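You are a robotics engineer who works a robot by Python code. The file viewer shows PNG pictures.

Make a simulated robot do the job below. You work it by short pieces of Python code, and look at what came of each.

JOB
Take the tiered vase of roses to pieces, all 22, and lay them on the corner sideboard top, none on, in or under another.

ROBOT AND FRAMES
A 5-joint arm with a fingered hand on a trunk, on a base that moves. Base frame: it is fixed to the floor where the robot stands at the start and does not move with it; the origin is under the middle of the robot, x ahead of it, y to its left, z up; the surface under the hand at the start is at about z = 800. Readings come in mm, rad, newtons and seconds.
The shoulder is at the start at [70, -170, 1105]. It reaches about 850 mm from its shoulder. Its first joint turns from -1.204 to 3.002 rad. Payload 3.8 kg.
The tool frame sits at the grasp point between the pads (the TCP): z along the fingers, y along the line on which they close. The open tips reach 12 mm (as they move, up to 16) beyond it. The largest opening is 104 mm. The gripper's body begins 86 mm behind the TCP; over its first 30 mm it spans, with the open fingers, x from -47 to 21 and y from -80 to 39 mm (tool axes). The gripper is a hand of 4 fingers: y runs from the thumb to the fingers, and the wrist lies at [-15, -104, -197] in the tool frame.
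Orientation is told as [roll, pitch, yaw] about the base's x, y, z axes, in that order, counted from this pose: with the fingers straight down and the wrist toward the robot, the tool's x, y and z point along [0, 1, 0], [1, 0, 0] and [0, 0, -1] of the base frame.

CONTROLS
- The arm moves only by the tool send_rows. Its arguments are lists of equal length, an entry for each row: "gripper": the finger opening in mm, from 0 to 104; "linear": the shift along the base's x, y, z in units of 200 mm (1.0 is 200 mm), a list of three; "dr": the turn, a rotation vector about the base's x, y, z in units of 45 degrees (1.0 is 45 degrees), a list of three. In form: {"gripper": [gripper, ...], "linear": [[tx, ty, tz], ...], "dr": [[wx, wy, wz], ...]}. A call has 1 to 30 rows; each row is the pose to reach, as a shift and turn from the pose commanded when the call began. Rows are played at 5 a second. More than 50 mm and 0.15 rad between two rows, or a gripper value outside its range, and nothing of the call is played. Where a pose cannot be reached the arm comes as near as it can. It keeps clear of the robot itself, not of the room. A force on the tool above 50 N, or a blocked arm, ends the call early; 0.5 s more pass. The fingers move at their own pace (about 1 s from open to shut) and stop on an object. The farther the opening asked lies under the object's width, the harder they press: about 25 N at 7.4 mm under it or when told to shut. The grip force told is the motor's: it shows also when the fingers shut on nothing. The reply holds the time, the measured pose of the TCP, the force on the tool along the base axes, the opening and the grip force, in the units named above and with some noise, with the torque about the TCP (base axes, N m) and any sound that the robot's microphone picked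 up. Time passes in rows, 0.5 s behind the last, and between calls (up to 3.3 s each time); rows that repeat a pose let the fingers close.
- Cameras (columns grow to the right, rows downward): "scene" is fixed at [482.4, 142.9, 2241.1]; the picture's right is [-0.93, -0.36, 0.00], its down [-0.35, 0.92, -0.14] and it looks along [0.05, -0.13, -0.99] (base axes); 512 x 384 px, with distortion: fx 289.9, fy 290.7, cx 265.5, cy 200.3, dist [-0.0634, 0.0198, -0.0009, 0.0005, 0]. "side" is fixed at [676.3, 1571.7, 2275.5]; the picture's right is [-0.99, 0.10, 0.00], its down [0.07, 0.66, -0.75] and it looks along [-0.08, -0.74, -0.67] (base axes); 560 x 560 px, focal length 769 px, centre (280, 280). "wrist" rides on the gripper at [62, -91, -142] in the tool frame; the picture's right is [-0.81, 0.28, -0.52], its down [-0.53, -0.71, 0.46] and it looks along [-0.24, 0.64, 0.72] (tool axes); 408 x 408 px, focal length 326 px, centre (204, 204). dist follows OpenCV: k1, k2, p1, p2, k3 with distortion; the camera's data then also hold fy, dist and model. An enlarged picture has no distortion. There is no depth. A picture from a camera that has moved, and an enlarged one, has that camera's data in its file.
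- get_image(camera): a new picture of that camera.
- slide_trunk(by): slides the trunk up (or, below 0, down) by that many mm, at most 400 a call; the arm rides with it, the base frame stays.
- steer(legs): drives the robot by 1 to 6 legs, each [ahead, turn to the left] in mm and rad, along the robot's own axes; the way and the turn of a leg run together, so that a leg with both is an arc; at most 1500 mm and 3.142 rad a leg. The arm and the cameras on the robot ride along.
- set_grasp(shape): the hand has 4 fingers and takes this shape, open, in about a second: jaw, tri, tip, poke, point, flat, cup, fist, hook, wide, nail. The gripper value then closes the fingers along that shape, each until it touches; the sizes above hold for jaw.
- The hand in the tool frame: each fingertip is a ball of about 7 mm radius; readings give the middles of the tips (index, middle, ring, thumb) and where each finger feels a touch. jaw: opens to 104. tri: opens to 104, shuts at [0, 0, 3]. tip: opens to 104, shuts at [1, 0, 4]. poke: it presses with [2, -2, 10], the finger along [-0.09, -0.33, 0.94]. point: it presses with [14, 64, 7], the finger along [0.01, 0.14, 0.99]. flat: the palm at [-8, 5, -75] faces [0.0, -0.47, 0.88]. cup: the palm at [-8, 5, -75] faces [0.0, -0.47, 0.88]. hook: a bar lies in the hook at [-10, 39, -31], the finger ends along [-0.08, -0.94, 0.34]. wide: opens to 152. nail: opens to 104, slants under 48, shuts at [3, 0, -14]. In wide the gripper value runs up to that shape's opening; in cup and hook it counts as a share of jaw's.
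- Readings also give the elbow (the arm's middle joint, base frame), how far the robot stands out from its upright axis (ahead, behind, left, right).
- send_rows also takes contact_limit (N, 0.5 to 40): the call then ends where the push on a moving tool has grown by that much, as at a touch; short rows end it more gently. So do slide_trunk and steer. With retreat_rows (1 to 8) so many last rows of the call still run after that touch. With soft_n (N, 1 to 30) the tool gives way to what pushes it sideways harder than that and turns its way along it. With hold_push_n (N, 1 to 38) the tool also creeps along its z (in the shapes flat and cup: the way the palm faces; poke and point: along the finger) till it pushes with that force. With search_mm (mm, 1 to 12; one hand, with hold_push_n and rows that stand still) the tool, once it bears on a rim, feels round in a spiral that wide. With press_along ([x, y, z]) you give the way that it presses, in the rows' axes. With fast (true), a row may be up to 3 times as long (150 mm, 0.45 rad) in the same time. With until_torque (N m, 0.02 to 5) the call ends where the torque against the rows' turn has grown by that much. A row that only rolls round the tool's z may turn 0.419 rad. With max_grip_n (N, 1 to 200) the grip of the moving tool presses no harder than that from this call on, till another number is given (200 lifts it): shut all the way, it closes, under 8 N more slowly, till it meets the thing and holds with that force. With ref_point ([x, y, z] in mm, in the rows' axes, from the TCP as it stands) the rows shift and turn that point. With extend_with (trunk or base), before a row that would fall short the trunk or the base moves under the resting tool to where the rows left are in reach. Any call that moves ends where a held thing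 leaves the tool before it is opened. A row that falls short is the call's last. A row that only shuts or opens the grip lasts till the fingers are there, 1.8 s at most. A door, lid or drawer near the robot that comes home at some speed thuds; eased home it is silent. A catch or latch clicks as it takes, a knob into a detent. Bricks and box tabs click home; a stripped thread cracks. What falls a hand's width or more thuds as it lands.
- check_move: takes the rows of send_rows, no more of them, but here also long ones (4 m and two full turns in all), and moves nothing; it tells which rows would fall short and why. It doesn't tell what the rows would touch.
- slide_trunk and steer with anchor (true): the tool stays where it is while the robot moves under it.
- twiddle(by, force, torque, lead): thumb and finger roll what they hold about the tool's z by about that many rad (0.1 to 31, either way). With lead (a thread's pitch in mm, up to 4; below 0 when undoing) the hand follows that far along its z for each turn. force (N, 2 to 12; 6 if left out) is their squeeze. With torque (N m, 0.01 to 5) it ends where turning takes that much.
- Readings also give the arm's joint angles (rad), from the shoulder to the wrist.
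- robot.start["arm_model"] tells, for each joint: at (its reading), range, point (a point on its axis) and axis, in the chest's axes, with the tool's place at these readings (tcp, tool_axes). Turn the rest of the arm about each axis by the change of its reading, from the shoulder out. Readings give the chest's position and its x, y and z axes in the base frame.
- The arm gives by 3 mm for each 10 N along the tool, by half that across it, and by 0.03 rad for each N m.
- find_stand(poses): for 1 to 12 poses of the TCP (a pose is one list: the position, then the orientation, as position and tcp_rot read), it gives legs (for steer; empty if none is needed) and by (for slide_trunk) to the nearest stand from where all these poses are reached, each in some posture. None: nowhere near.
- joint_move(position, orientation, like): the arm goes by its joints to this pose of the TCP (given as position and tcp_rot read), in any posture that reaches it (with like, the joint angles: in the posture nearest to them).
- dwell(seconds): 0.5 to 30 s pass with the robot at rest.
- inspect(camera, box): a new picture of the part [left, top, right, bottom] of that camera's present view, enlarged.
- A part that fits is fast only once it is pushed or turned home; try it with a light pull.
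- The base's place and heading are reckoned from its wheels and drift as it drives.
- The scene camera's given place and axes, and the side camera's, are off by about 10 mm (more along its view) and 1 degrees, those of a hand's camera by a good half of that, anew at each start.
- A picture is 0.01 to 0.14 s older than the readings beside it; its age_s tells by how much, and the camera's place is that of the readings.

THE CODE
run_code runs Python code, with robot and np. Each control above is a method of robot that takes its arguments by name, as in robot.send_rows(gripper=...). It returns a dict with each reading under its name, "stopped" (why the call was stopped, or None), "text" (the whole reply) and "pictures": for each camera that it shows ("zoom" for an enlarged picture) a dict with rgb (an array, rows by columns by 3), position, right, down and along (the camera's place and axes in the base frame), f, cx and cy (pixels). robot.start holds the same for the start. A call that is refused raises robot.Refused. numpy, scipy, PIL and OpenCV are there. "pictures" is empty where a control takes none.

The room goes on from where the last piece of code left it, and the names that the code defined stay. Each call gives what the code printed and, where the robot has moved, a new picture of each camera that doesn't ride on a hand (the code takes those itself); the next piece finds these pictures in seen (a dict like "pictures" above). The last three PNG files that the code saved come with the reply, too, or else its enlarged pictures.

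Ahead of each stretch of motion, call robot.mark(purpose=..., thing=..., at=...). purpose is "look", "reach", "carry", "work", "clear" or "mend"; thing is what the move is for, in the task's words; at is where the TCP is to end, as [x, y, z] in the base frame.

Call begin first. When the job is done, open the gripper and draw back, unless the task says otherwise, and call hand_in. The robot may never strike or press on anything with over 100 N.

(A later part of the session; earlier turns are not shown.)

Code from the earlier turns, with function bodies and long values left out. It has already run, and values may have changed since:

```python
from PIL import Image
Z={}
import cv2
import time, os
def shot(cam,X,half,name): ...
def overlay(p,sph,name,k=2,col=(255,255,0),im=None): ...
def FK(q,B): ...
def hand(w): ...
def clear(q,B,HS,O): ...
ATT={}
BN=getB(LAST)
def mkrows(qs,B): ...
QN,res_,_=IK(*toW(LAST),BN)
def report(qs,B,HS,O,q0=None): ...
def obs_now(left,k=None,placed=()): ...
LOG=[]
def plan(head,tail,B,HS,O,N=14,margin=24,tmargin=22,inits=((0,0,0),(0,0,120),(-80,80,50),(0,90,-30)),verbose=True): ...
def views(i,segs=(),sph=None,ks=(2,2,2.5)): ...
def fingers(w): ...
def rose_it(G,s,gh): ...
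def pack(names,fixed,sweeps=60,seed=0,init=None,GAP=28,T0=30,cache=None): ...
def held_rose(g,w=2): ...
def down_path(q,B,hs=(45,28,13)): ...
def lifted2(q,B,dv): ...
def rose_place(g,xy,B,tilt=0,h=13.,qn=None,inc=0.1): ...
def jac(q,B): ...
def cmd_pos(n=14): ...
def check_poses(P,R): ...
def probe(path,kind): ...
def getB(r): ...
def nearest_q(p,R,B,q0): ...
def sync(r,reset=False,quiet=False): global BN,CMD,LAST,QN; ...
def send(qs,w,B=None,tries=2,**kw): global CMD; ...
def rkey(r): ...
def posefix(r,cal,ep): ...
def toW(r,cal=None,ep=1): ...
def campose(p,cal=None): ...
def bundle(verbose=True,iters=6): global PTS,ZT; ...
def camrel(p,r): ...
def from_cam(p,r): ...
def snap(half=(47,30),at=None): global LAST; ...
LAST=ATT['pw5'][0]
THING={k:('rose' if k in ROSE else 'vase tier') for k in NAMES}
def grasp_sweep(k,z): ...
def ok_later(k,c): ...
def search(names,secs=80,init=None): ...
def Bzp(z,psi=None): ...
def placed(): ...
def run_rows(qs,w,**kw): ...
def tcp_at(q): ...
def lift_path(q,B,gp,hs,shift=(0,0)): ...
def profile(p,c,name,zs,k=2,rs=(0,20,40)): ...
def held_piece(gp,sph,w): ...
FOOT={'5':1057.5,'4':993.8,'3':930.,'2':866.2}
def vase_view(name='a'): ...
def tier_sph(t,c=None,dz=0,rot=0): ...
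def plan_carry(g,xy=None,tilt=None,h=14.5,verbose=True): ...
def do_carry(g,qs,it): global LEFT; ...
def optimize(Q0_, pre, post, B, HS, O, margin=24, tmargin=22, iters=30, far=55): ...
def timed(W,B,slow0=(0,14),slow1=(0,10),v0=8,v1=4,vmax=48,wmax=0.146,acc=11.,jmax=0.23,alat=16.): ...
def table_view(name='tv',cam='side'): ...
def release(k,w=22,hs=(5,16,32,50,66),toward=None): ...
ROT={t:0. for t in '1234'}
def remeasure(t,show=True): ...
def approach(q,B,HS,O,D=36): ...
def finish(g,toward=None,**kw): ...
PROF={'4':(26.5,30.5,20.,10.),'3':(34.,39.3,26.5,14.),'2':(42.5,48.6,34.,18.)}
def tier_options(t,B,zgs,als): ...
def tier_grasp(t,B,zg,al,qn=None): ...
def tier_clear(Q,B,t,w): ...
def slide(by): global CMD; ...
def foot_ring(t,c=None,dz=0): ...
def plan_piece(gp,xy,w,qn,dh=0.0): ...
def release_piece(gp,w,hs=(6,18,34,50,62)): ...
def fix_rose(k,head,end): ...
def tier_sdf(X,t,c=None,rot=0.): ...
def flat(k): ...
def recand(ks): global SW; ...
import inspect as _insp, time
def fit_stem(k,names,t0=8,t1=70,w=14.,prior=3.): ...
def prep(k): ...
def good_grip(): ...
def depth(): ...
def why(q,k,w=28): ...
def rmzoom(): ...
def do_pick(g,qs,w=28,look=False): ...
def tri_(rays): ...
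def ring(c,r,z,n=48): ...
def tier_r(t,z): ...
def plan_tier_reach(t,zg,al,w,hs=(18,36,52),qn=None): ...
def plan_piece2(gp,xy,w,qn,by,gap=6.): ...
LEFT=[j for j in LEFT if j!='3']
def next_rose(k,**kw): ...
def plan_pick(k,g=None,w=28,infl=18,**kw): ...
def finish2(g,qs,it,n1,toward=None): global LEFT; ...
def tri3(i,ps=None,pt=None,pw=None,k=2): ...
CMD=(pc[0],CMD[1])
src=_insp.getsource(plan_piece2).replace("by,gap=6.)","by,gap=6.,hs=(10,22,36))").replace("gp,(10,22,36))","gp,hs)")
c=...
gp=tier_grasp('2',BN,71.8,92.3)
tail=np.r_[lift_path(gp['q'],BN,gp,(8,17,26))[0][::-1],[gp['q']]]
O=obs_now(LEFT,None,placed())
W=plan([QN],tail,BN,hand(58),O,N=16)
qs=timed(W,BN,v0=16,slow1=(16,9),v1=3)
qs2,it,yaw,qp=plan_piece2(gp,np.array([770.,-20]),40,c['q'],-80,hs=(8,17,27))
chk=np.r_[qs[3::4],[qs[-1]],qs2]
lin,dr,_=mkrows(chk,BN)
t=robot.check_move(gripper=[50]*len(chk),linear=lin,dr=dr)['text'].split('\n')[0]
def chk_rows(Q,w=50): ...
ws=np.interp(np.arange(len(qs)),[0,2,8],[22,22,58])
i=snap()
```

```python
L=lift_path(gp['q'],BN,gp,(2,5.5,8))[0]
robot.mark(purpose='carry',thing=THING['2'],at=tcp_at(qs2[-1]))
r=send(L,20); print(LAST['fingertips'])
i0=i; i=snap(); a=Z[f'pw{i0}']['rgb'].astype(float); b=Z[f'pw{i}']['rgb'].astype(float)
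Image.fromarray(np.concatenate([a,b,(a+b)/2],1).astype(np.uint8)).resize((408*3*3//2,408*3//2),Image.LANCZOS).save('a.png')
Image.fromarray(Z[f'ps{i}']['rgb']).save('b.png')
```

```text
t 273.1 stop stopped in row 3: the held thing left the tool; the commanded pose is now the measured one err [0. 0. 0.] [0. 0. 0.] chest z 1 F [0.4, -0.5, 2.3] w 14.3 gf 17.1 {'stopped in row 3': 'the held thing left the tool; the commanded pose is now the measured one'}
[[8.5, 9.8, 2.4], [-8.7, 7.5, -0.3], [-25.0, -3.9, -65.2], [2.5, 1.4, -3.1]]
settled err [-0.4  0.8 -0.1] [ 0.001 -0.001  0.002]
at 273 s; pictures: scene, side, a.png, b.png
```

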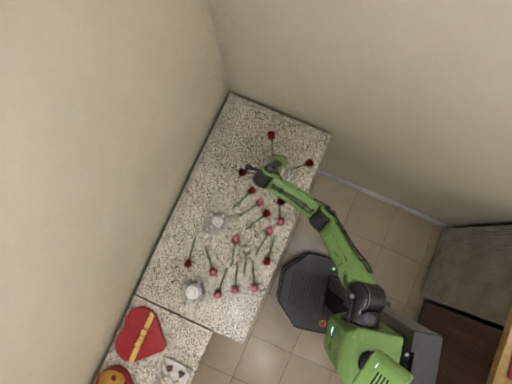

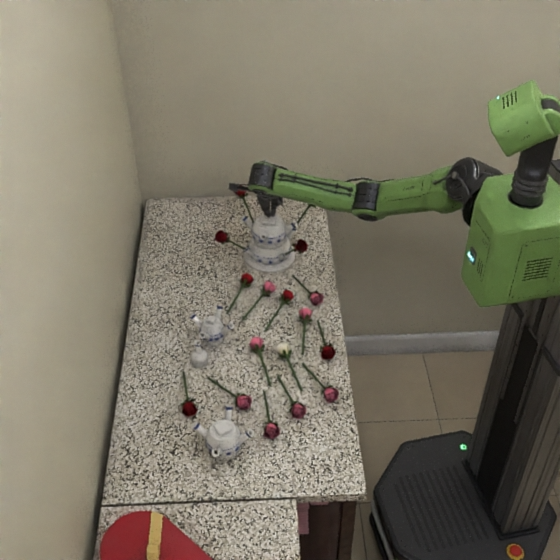

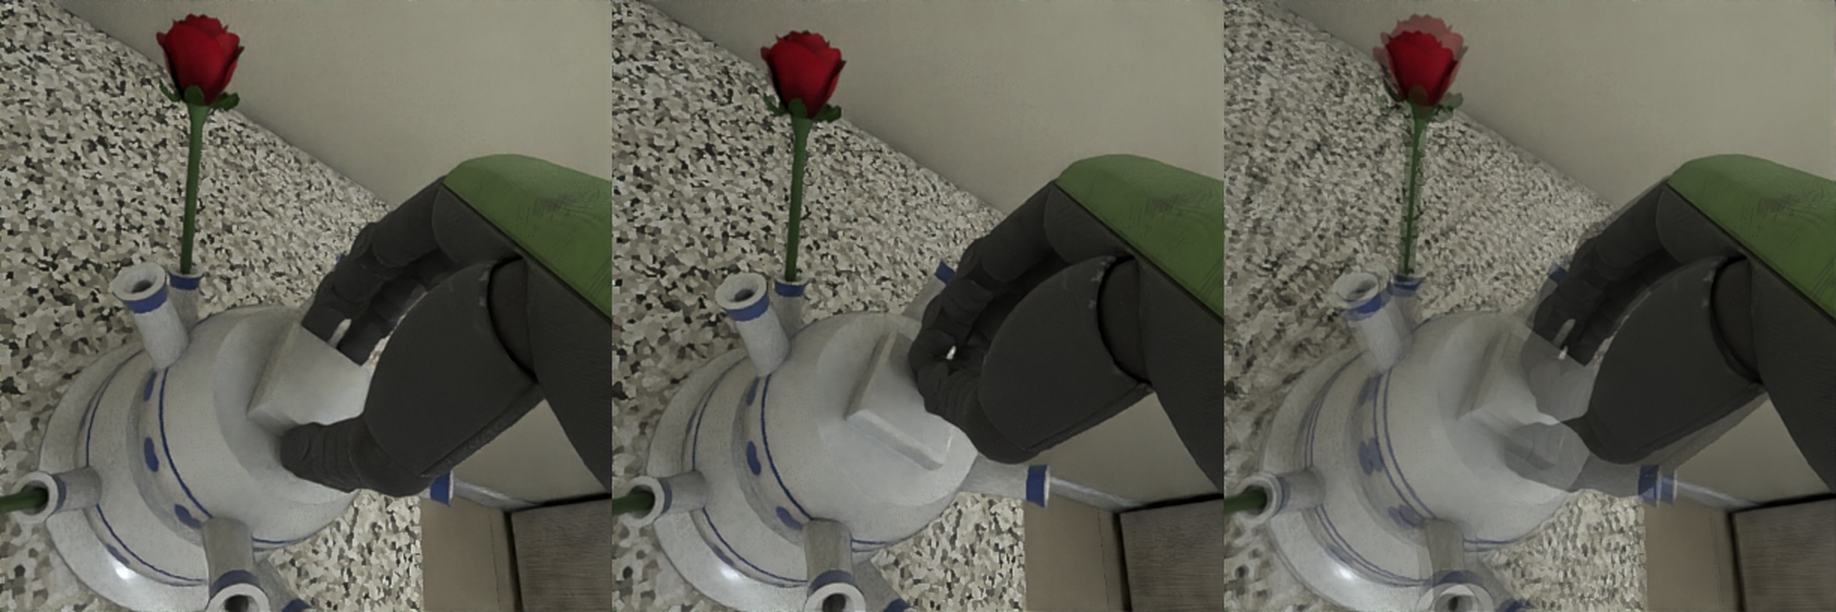

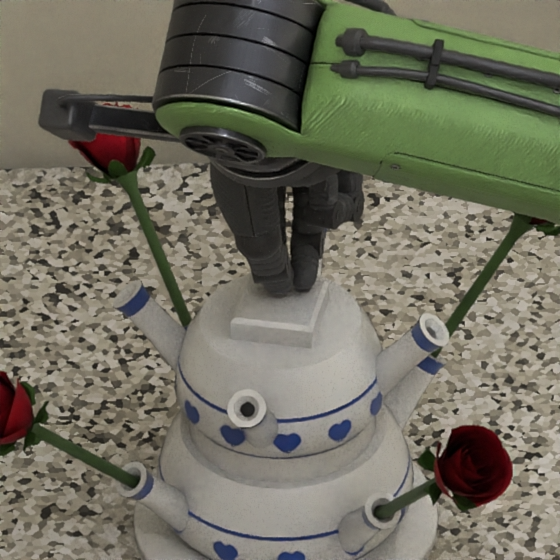

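```python
pc=cmd_pos(12); print(pc[0]-CMD[0],pc[2]); CMD=(pc[0],CMD[1]); sync(LAST,quiet=True)
for n in sorted([n for n in ATT if n.startswith('ps')],key=lambda n:int(n[2:]))[-12:]: print(n,ATT[n][0]['time'],ATT[n][0]['gripper_width'])
n=[n for n in ATT if n.startswith('ps') and abs(ATT[n][0]['time']-193.9)<0.2][0]; r_=ATT[n][0]; p,R=toW(r_); F=np.array(fingers(72),float); S=np.c_[F[:,:3]@R.T+p,F[:,3]]
overlay(Z[n],S,'a',2)
n2='pw'+n[2:]; overlay(Z[n2],S,'b',2)
```

```text
[ 0.5    1.263 -1.001] 0.27667035014726965
ps19 129.5 0.6
ps20 131.2 17.4
ps21 138.3 1.0
ps22 188.0 77.3
ps23 193.9 74.0
ps24 255.8 0.1
ps25 257.2 0.1
ps26 258.6 0.1
ps27 260.4 24.8
ps28 263.8 0.0
ps29 271.6 31.3
ps30 273.1 14.3
at 273 s; pictures: scene, side, a.png, b.png
```

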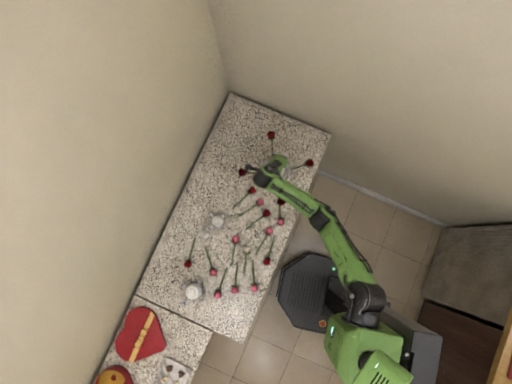

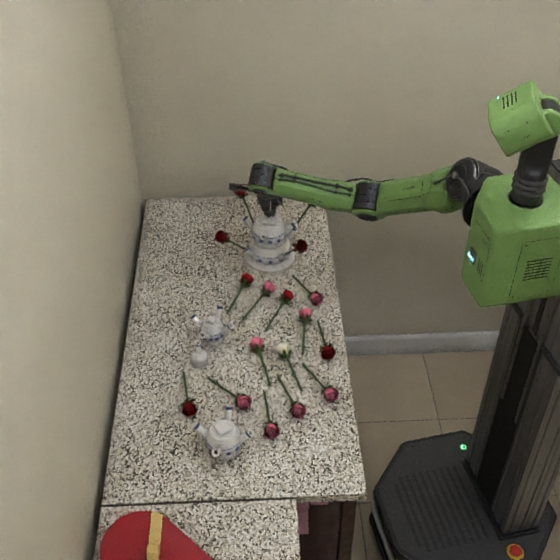

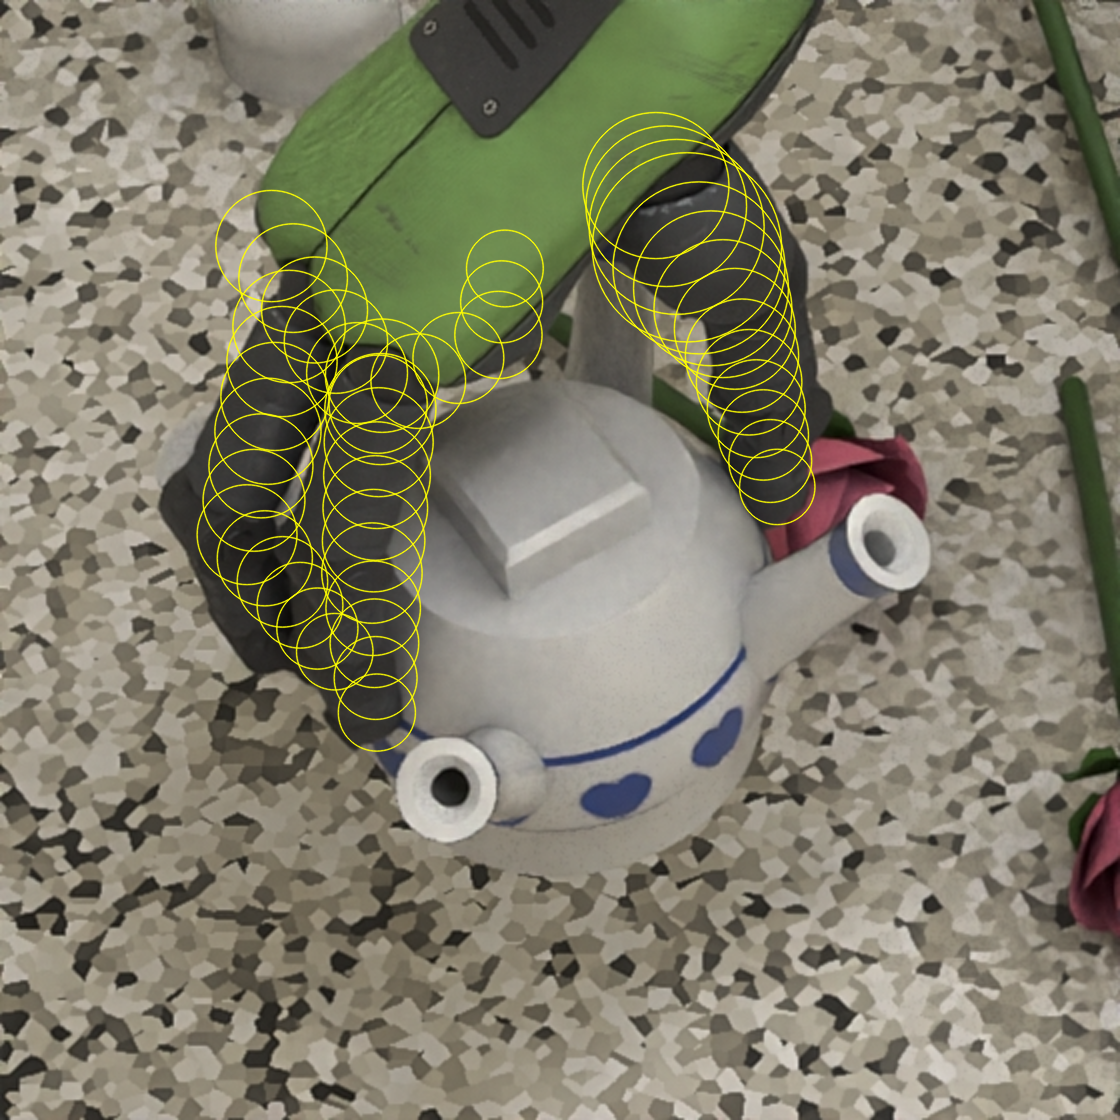

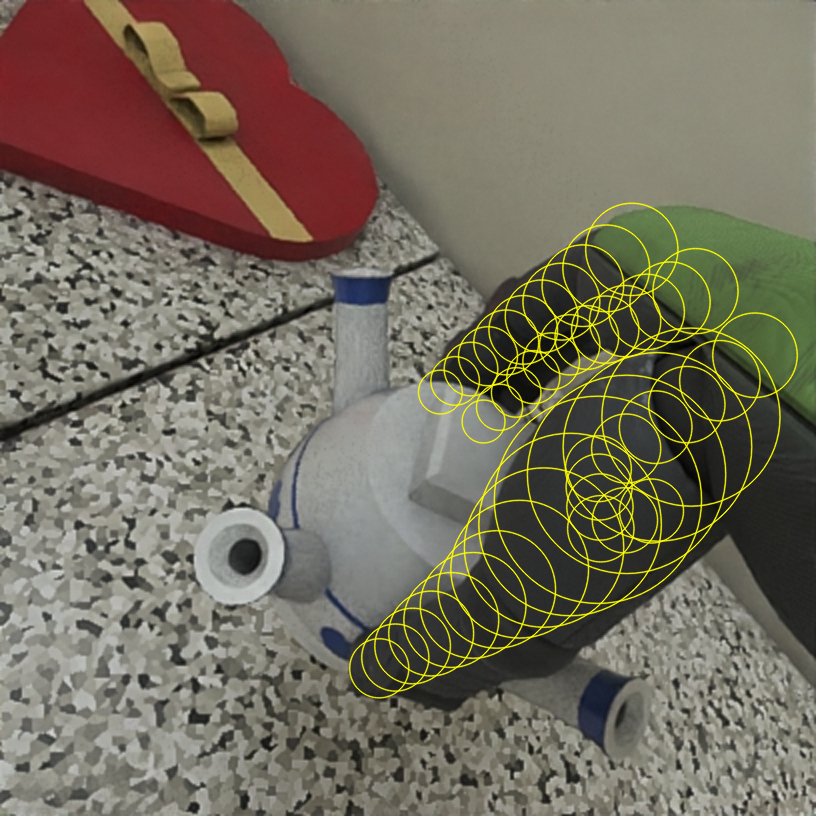

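```python
r_=ATT['ps27'][0]; p,R=toW(r_); F=np.array(fingers(25),float); F=F[F[:,0]<-20]; S=np.c_[F[:,:3]@R.T+p,F[:,3]]; overlay(Z['ps27'],S,'a',2)
print([ (r_['gripper_width'],r_['fingertips'][2]) for r_ in LOG if r_['gripper_width']>60 and r_['gripper_force']<1])
PROF['2']=(46.5,50.4,39.0,20.0)
print([(z,round(tier_r('2',z),1)) for z in range(28,62,4)])
for zg in (39,41,43):
  for al in (106,108,110,112):
    gp=tier_grasp('2',BN,zg,al); p,R=FK(gp['q'],BN)[:2]; HS=hand(103); X=HS[:,:3]@R.T+p; db,dp,ds=tier_sdf(X,'2',rot=ROT['2']); ring_=(HS[:,0]<-20)&(HS[:,2]>-70); tips=HS[:,2]>2
    print(zg,al,'yaw',np.degrees(np.arctan2(R[1,1],R[0,1])).round(),'ring-peg',(dp-HS[:,3])[ring_].min().round(1),'ring-body',(db-HS[:,3])[ring_].min().round(1),'tips',(db-HS[:,3])[tips].round(1),(X[tips,2]-FOOT['2']).round(),'spout',(ds-HS[:,3]).min().round(1),'others',clear(gp['q'][None],BN,HS,obs_now(LEFT,'2',placed())).round())
```

```text
[(76.1, [-25.3, -6.7, -54.5]), (76.1, [-25.3, -6.7, -54.5]), (72.2, [-24.0, -6.7, -55.2]), (96.6, [-25.1, -7.6, -56.0])]
[(28, np.float64(50.2)), (32, np.float64(49.8)), (36, np.float64(49.5)), (40, np.float64(48.6)), (44, np.float64(47.8)), (48, np.float64(46.9)), (52, np.float64(45.4)), (56, np.float64(43.9)), (60, np.float64(41.5))]
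39 106 yaw -72.0 ring-peg -1.9 ring-body 5.8 tips [3.5 4.1 2.3] [36. 40. 39.] spout 11.0 others [28.]
39 108 yaw -68.0 ring-peg -1.3 ring-body 6.4 tips [3.4 4.2 2.3] [35. 41. 39.] spout 13.9 others [27.]
39 110 yaw -63.0 ring-peg -0.8 ring-body 7.0 tips [3.4 4.3 2.3] [35. 41. 39.] spout 11.7 others [27.]
39 112 yaw -58.0 ring-peg -0.9 ring-body 7.6 tips [3.4 4.3 2.3] [35. 41. 39.] spout 6.9 others [26.]
41 106 yaw -73.0 ring-peg 0.1 ring-body 7.8 tips [3.6 4.6 2.7] [38. 42. 41.] spout 11.0 others [29.]
41 108 yaw -68.0 ring-peg 0.7 ring-body 8.4 tips [3.6 4.6 2.7] [37. 43. 41.] spout 14.8 others [29.]
41 110 yaw -63.0 ring-peg 1.1 ring-body 9.0 tips [3.6 4.7 2.7] [37. 43. 41.] spout 12.7 others [28.]
41 112 yaw -58.0 ring-peg 0.8 ring-body 9.6 tips [3.5 4.7 2.7] [37. 43. 41.] spout 8.0 others [28.]
43 106 yaw -73.0 ring-peg 2.1 ring-body 9.8 tips [3.9 5.  3.2] [40. 44. 43.] spout 10.9 others [31.]
43 108 yaw -68.0 ring-peg 2.7 ring-body 10.4 tips [3.9 5.1 3.2] [39. 45. 43.] spout 15.4 others [31.]
43 110 yaw -63.0 ring-peg 2.8 ring-body 11.0 tips [3.8 5.1 3.1] [39. 45. 43.] spout 13.8 others [30.]
43 112 yaw -58.0 ring-peg 2.6 ring-body 11.6 tips [3.8 5.2 3.1] [39. 45. 43.] spout 9.1 others [29.]
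at 273 s; pictures: a.png
```

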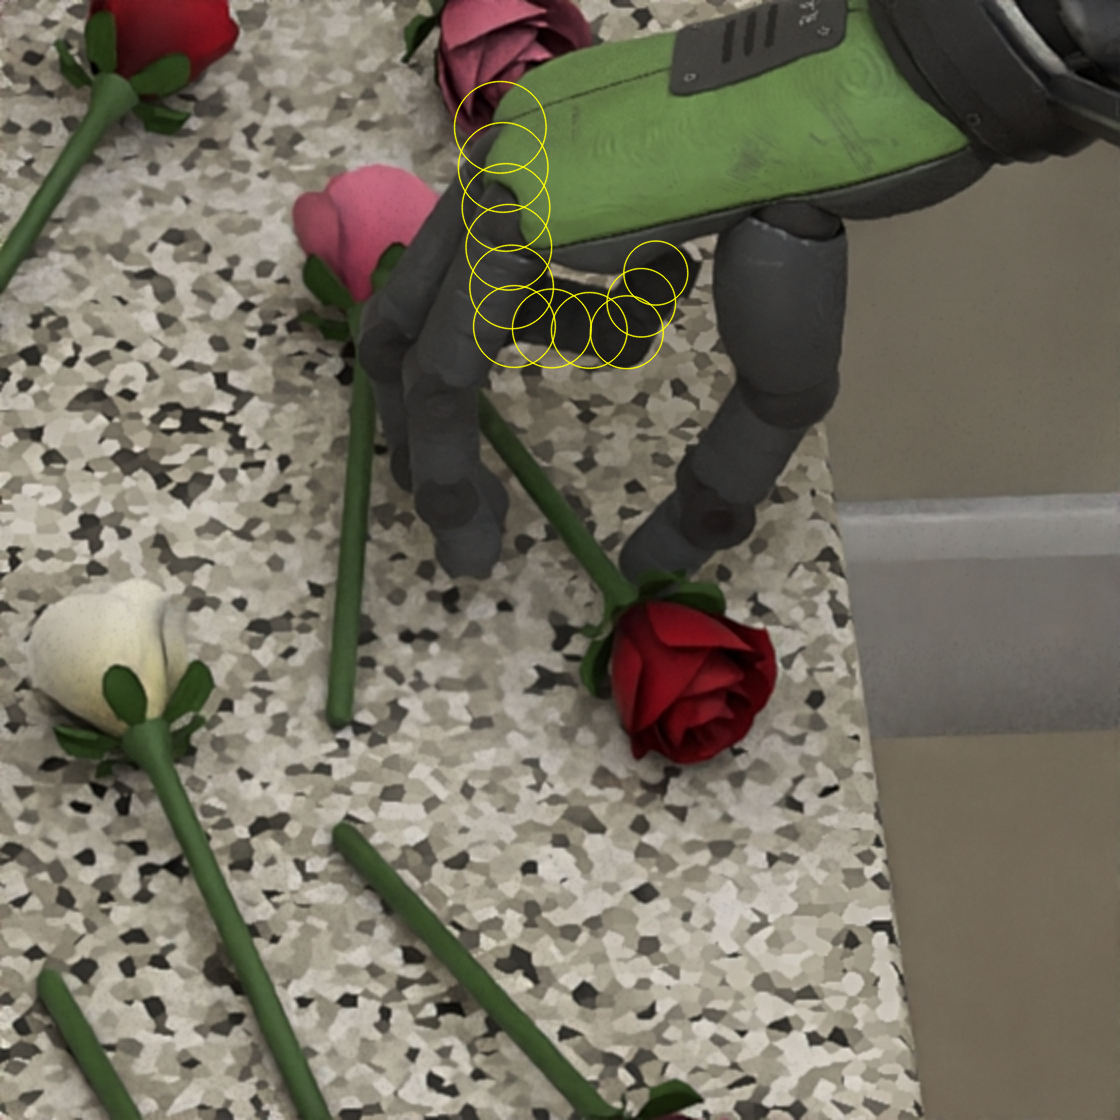

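```python
sh=np.array([0.3,0.9,0]); Wp=[QN]+[lifted2(tier_grasp('2',BN,zg,al,QN)['q'],BN,sh) for al,zg in ((96,84),(101,85),(106,80),(108.5,70),(109,56),(109,40.5))]
gp=tier_grasp('2',BN,40.5,109,QN); gp['q']=Wp[-1]; gp['w']=104
qs=timed(np.array(Wp),BN,v0=10,slow1=(26,9),v1=3,vmax=40,wmax=0.12); ws=np.interp(np.arange(len(qs)),[0,5],[30,104]); print(len(qs))
wl=np.r_[14,ws[:-1]]
for q,w0,w1 in zip(qs,wl,ws): print(FK(q,BN)[0].round(),round(w1),tier_clear(q[None],BN,'2',w0),tier_clear(q[None],BN,'2',w1),clear(q[None],BN,hand(w1),obs_now(LEFT,'2',placed())).round())
qs2,it,yaw,qp=plan_piece2(gp,np.array([770.,-20]),96,c['q'],-80,hs=(8,18,32))
print(chk_rows(np.r_[qs,qs2[:30-len(qs)]]))
```

```text
12
[ 539. -172.  951.] 30 [[10, 0, 40]] [[10, 0, 34]] [54.]
[ 538. -172.  952.] 45 [[11, 1, 35]] [[11, 5, 30]] [58.]
[ 538. -172.  954.] 60 [[12, 4, 31]] [[12, 10, 25]] [61.]
[ 539. -172.  954.] 74 [[12, 8, 26]] [[13, 15, 21]] [65.]
[ 539. -172.  953.] 89 [[12, 13, 22]] [[15, 19, 18]] [67.]
[ 539. -172.  951.] 104 [[13, 18, 20]] [[18, 24, 18]] [63.]
[ 539. -172.  946.] 104 [[16, 23, 21]] [[16, 23, 21]] [59.]
[ 539. -171.  941.] 104 [[13, 21, 22]] [[13, 21, 22]] [56.]
[ 539. -171.  933.] 104 [[10, 19, 21]] [[10, 19, 21]] [50.]
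[ 539. -171.  924.] 104 [[6, 14, 19]] [[6, 14, 19]] [42.]
[ 539. -171.  916.] 104 [[4, 6, 18]] [[4, 6, 18]] [34.]
[ 539. -171.  909.] 104 [[1, 0, 14]] [[1, 0, 14]] [28.]
plan cost 4390 clear 11.8
rows 15 clear by row [-18, -9, 4, 25, 50, 41, 38, 42, 51, 38, 30, 30, 21, 17, 17] table 68.6
descent clear [18, 20, 30, 43, 56] open hand [30.]
tilt 0.5 yaw 60.0 gap 41 qp [ 0.97  0.42  0.58 -0.91 -0.16] wrist min -1.75 J2 0.42 -0.31918796376357866
[[539.0, -171.0, 918.0], [539.0, -171.0, 929.0], [541.0, -171.0, 948.0], [553.0, -164.0, 973.0], [574.0, -152.0, 1002.0], [599.0, -137.0, 1028.0], [626.0, -120.0, 1047.0], [655.0, -100.0, 1057.0], [687.0, -79.0, 1057.0], [717.0, -59.0, 1045.0], [740.0, -43.0, 1021.0], [757.0, -32.0, 986.0], [766.0, -25.0, 958.0], [770.0, -21.0, 938.0], [771.0, -19.0, 929.0]]
every row is in reach
at 273 s; pictures: scene, side
```

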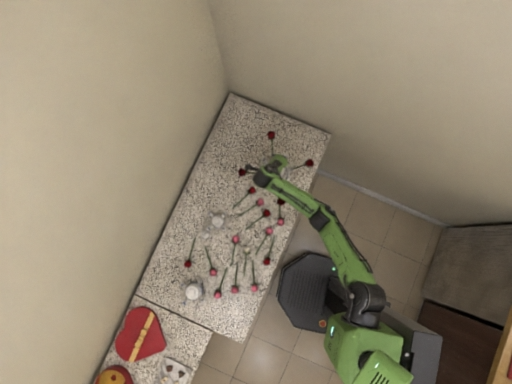

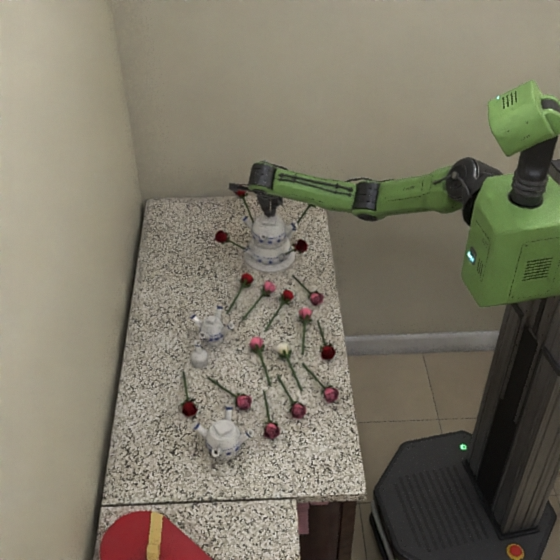

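```python
qs[0]=lifted2(qs[0],BN,np.array([0,0,2.])); qs[1]=lifted2(qs[1],BN,np.array([0,0,2.]))
ws=np.interp(np.arange(len(qs)),[0,3],[40,104]); print([tier_clear(q[None],BN,'2',w_)[0] for q,w_ in zip(qs[:5],ws)])
robot.mark(purpose='mend',thing=THING['2'],at=tcp_at(qs[-1]))
r=run_rows(np.r_[qs,[qs[-1]]*3],np.r_[ws,[70]*3],max_grip_n=22); print(LAST['fingertips'])
i=snap(); views(i,[],ks=(1.5,1.5,2)); os.remove('o_pt.png')
```

```text
[[12, 4, 31], [13, 12, 25], [14, 20, 17], [21, 28, 13], [20, 26, 15]]
t 277.4 stop None err [-0.1 -0.1  0.7] [ 0.004  0.002 -0.002] chest z 1 F [-1.1, 1.5, 1.7] w 90.3 gf 22.2 {'mean force': [-1.43, 0.94, 1.25], 'touch': [[9.2, 48.9, 4.6], [-8.0, 47.6, 4.2], None, [0.4, -46.5, 4.4]]}
[[9.0, 53.3, 4.1], [-8.9, 52.1, 5.0], [-25.1, -6.3, -63.3], [-1.3, -50.4, 2.8]]
Traceback (most recent call last):
  File "code151", line 5, in <module>
    i=snap(); views(i,[],ks=(1.5,1.5,2)); os.remove('o_pt.png')
  File "code47", line 17, in snap
    shot('side',c,half[0],f'ps{i}'); shot('scene',c,half[1],f'pt{i}')
    ~~~~^^^^^^^^^^^^^^^^^^^^^^^^^^^
  File "code7", line 5, in shot
    c=proj(S[cam],X); h,w=S[cam]['rgb'].shape[:2]; hw=half*w/h
           ~^^^^^
IndexError: only integers, slices (`:`), ellipsis (`...`), numpy.newaxis (`None`) and integer or boolean arrays are valid indices
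at 277 s; pictures: scene, side
```

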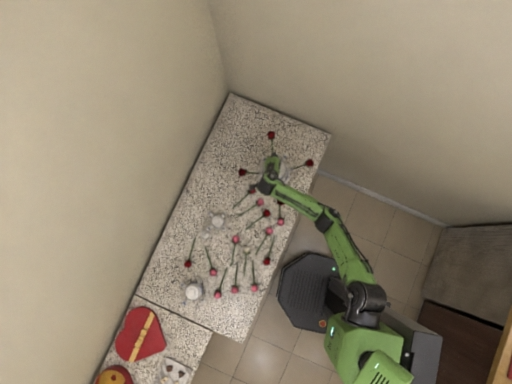

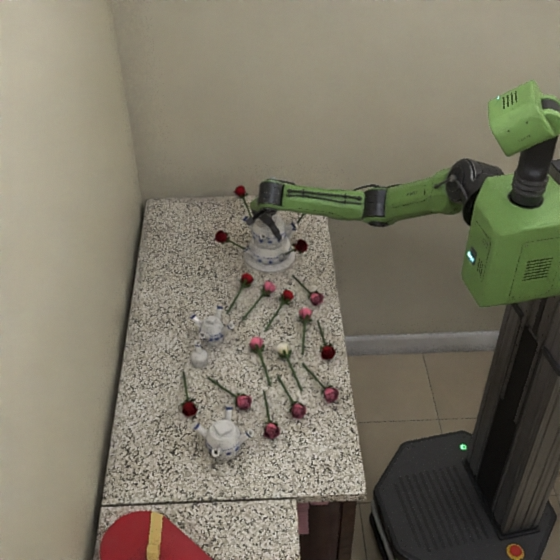

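```python
S=robot.start['pictures']; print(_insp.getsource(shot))
import types,dis
mine=set('u v a b c F P Q G H E L D X O W HS R p s t th te sh hd en cx e n d C rr sp pg chk src out Dn Oo Wp c0 z_ n5 o1 d1 o2 d2 q q1 q2 p1 R1 ws wl pc tail z i j S r_ n2 tips db dp ds al zg az hx hy ez hl L_ it xy'.split())
def gl(code):
    o={x.argval for x in dis.get_instructions(code) if x.opname=='LOAD_GLOBAL'}
    for k_ in code.co_consts:
        if isinstance(k_,types.CodeType): o|=gl(k_)
    return o
for n_,f_ in list(globals().items()):
    if isinstance(f_,types.FunctionType) and f_.__globals__ is globals() and gl(f_.__code__)&mine: print(n_,gl(f_.__code__)&mine)
i=snap(); views(i,[],ks=(1.5,1.5,2)); os.remove('o_pt.png')
```

```text
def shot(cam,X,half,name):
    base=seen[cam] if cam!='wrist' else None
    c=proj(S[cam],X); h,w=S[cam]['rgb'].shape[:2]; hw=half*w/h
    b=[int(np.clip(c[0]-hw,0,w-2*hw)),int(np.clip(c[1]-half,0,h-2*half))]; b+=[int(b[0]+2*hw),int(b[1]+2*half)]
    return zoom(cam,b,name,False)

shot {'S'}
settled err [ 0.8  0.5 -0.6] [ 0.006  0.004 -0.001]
at 277 s; pictures: o_ps.png, o_pw.png
```

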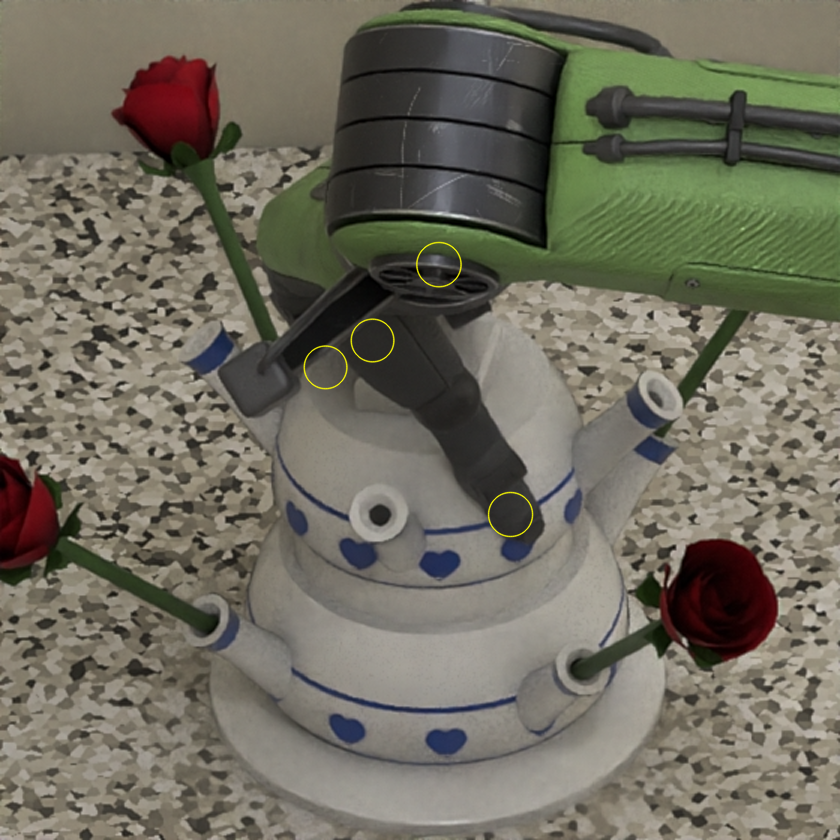

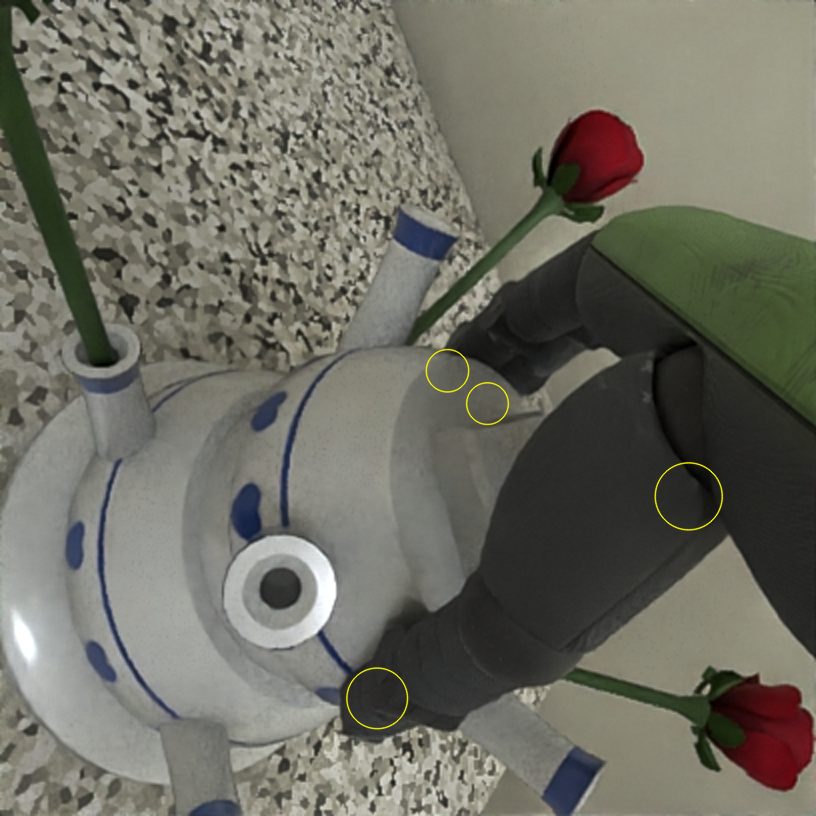

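```python
L=lift_path(gp['q'],BN,gp,(2,5.5,8))[0]
robot.mark(purpose='carry',thing=THING['2'],at=tcp_at(qs2[-1]))
r=send(L,70); print(LAST['fingertips'],LAST['torque'])
def cmp_wrist(i0,i):
    a=Z[f'pw{i0}']['rgb'].astype(float); b=Z[f'pw{i}']['rgb'].astype(float)
    Image.fromarray(np.concatenate([a,b,(a+b)/2],1).astype(np.uint8)).resize((408*3*3//2,408*3//2),Image.LANCZOS).save('a.png'); Image.fromarray(Z[f'ps{i}']['rgb']).save('b.png')
i0=i; i=snap(); cmp_wrist(i0,i)
```

```text
t 278.4 stop None err [ 0.9 -0.5 -1.6] [0.002 0.001 0.003] chest z 1 F [-0.9, 1.8, -4.4] w 90.1 gf 21.9 {'touch': [[7.7, 49.0, 4.9], [-7.7, 48.4, 4.7], None, [-0.3, -45.5, 3.8]]}
[[9.0, 53.3, 4.1], [-8.9, 52.1, 5.0], [-24.7, -5.5, -64.8], [0.1, -50.6, 3.0]] [0.08, 0.03, 0.07]
settled err [ 1.4  1.7 -2. ] [0.006 0.    0.004]
at 278 s; pictures: scene, side, a.png, b.png
```

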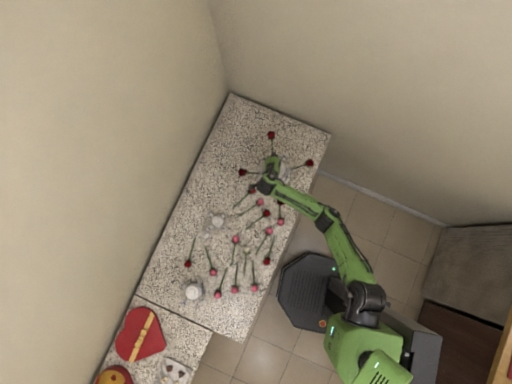

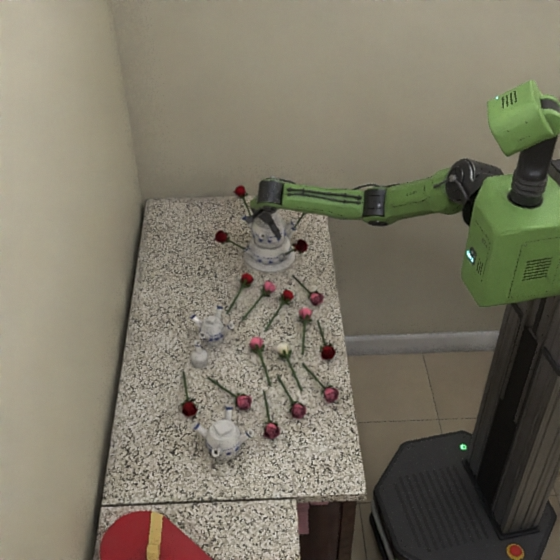

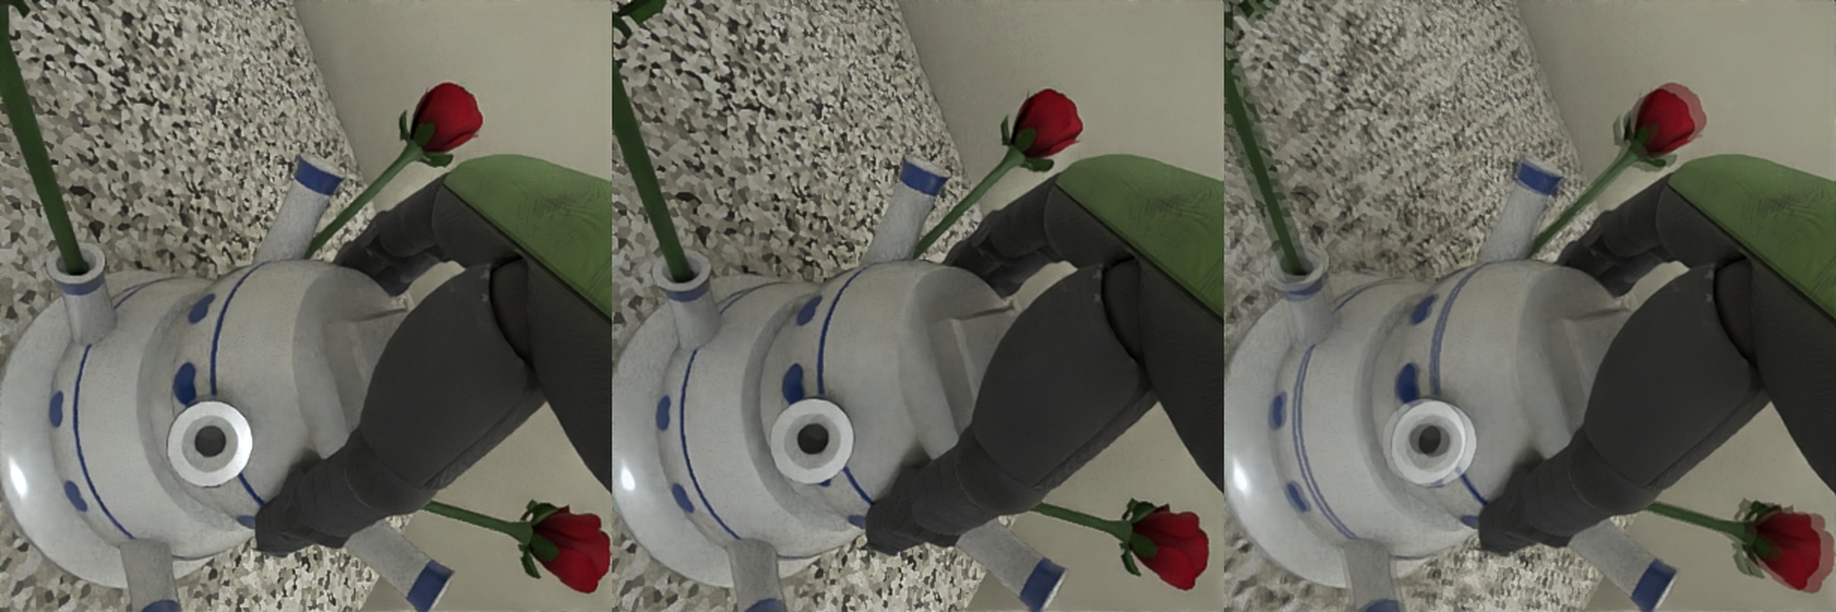

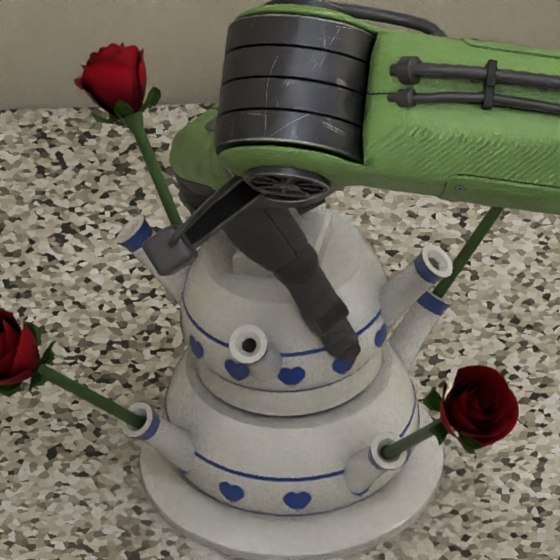

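```python
i1=i; i=snap(); cmp_wrist(i1,i); os.remove('b.png')
def shift(a,b,box):
    f=lambda n:cv2.cvtColor(Z[f'pw{n}']['rgb'],cv2.COLOR_RGB2GRAY)[box[1]:box[3],box[0]:box[2]].astype(np.float32); return np.round(cv2.phaseCorrelate(f(a),f(b))[0],2)
for box in ((100,255,180,335),(180,90,245,160)): print(shift(i0,i1,box),shift(i1,i,box))
src=_insp.getsource(plan_piece2) if False else src
src2=src.replace("def plan_piece2","def plan_piece3").replace("np.r_[[gp['q']],L]","np.r_[[QN],L]").replace("slow0=(16,11)","slow0=(12,9),vmax=38,wmax=0.11,acc=8.").replace("O,gp['q'])","O,QN)"); exec(src2)
qs2,it,yaw,qp=plan_piece3(gp,np.array([772.,-14]),96,c['q'],-80,gap=9.,hs=(16,26,38)); print(chk_rows(qs2))
```

```text
settled err [ 1.4  1.7 -2. ] [0.006 0.    0.004]
[-6.83 -1.13] [-0.01 -0.03]
[-4.3   1.18] [-0.01  0.02]
plan cost 4263 clear 17.8
rows 17 clear by row [-10, -2, 9, 27, 50, 48, 41, 39, 43, 50, 45, 34, 29, 30, 23, 22, 22] table 76.4
descent clear [23, 25, 32, 45, 51] open hand [30.]
tilt 0.5 yaw 60.0 gap 39 qp [ 0.97  0.41  0.58 -0.91 -0.17] wrist min -1.76 J2 0.41 -0.31932153838870836
[[539.0, -171.0, 925.0], [539.0, -171.0, 935.0], [541.0, -171.0, 951.0], [551.0, -165.0, 973.0], [567.0, -156.0, 996.0], [586.0, -144.0, 1017.0], [605.0, -132.0, 1035.0], [626.0, -118.0, 1048.0], [649.0, -103.0, 1057.0], [673.0, -87.0, 1059.0], [700.0, -68.0, 1053.0], [727.0, -50.0, 1036.0], [747.0, -36.0, 1007.0], [760.0, -26.0, 979.0], [767.0, -20.0, 956.0], [771.0, -16.0, 940.0], [773.0, -13.0, 932.0]]
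every row is in reach
at 278 s; pictures: scene, side, a.png
```

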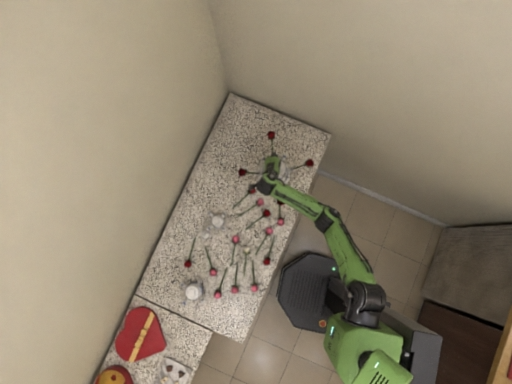

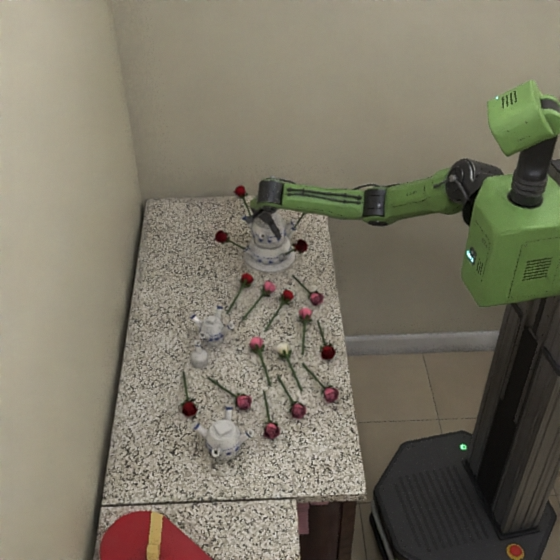

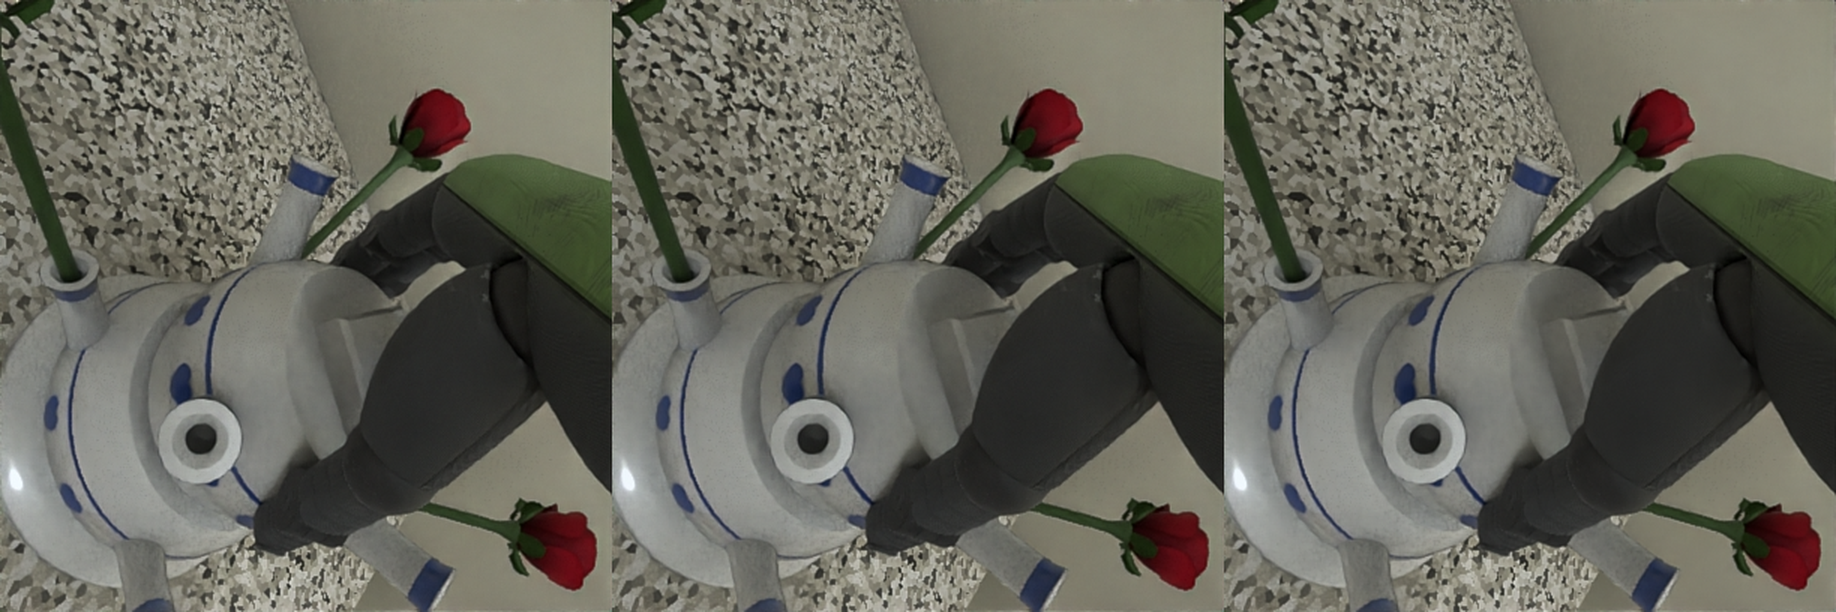

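```python
robot.mark(purpose='carry',thing=THING['2'],at=tcp_at(qs2[-1]))
r=run_rows(qs2,70); print(LAST['fingertips']); i2=i; i=snap(); cmp_wrist(i0,i)
for box in ((100,255,180,335),(180,90,245,160)): print(shift(i0,i,box))
```

```text
t 282.9 stop None err [-0.2  0.2 -0.3] [ 0.002  0.006 -0.003] chest z 0 F [-0.2, 0.4, -3.7] w 90.0 gf 22.7 {'touch': [[9.2, 50.4, 5.2], [-6.2, 48.0, 4.1], None, [-0.1, -45.7, 4.1]]}
[[9.0, 53.3, 4.1], [-8.9, 52.1, 5.0], [-25.2, -3.6, -66.3], [0.0, -50.3, 2.7]]
settled err [-0.7 -0.  -0.8] [ 0.003  0.006 -0.002]
[-9.17 -2.81]
[-0.75  0.9 ]
at 283 s; pictures: scene, side, a.png, b.png
```

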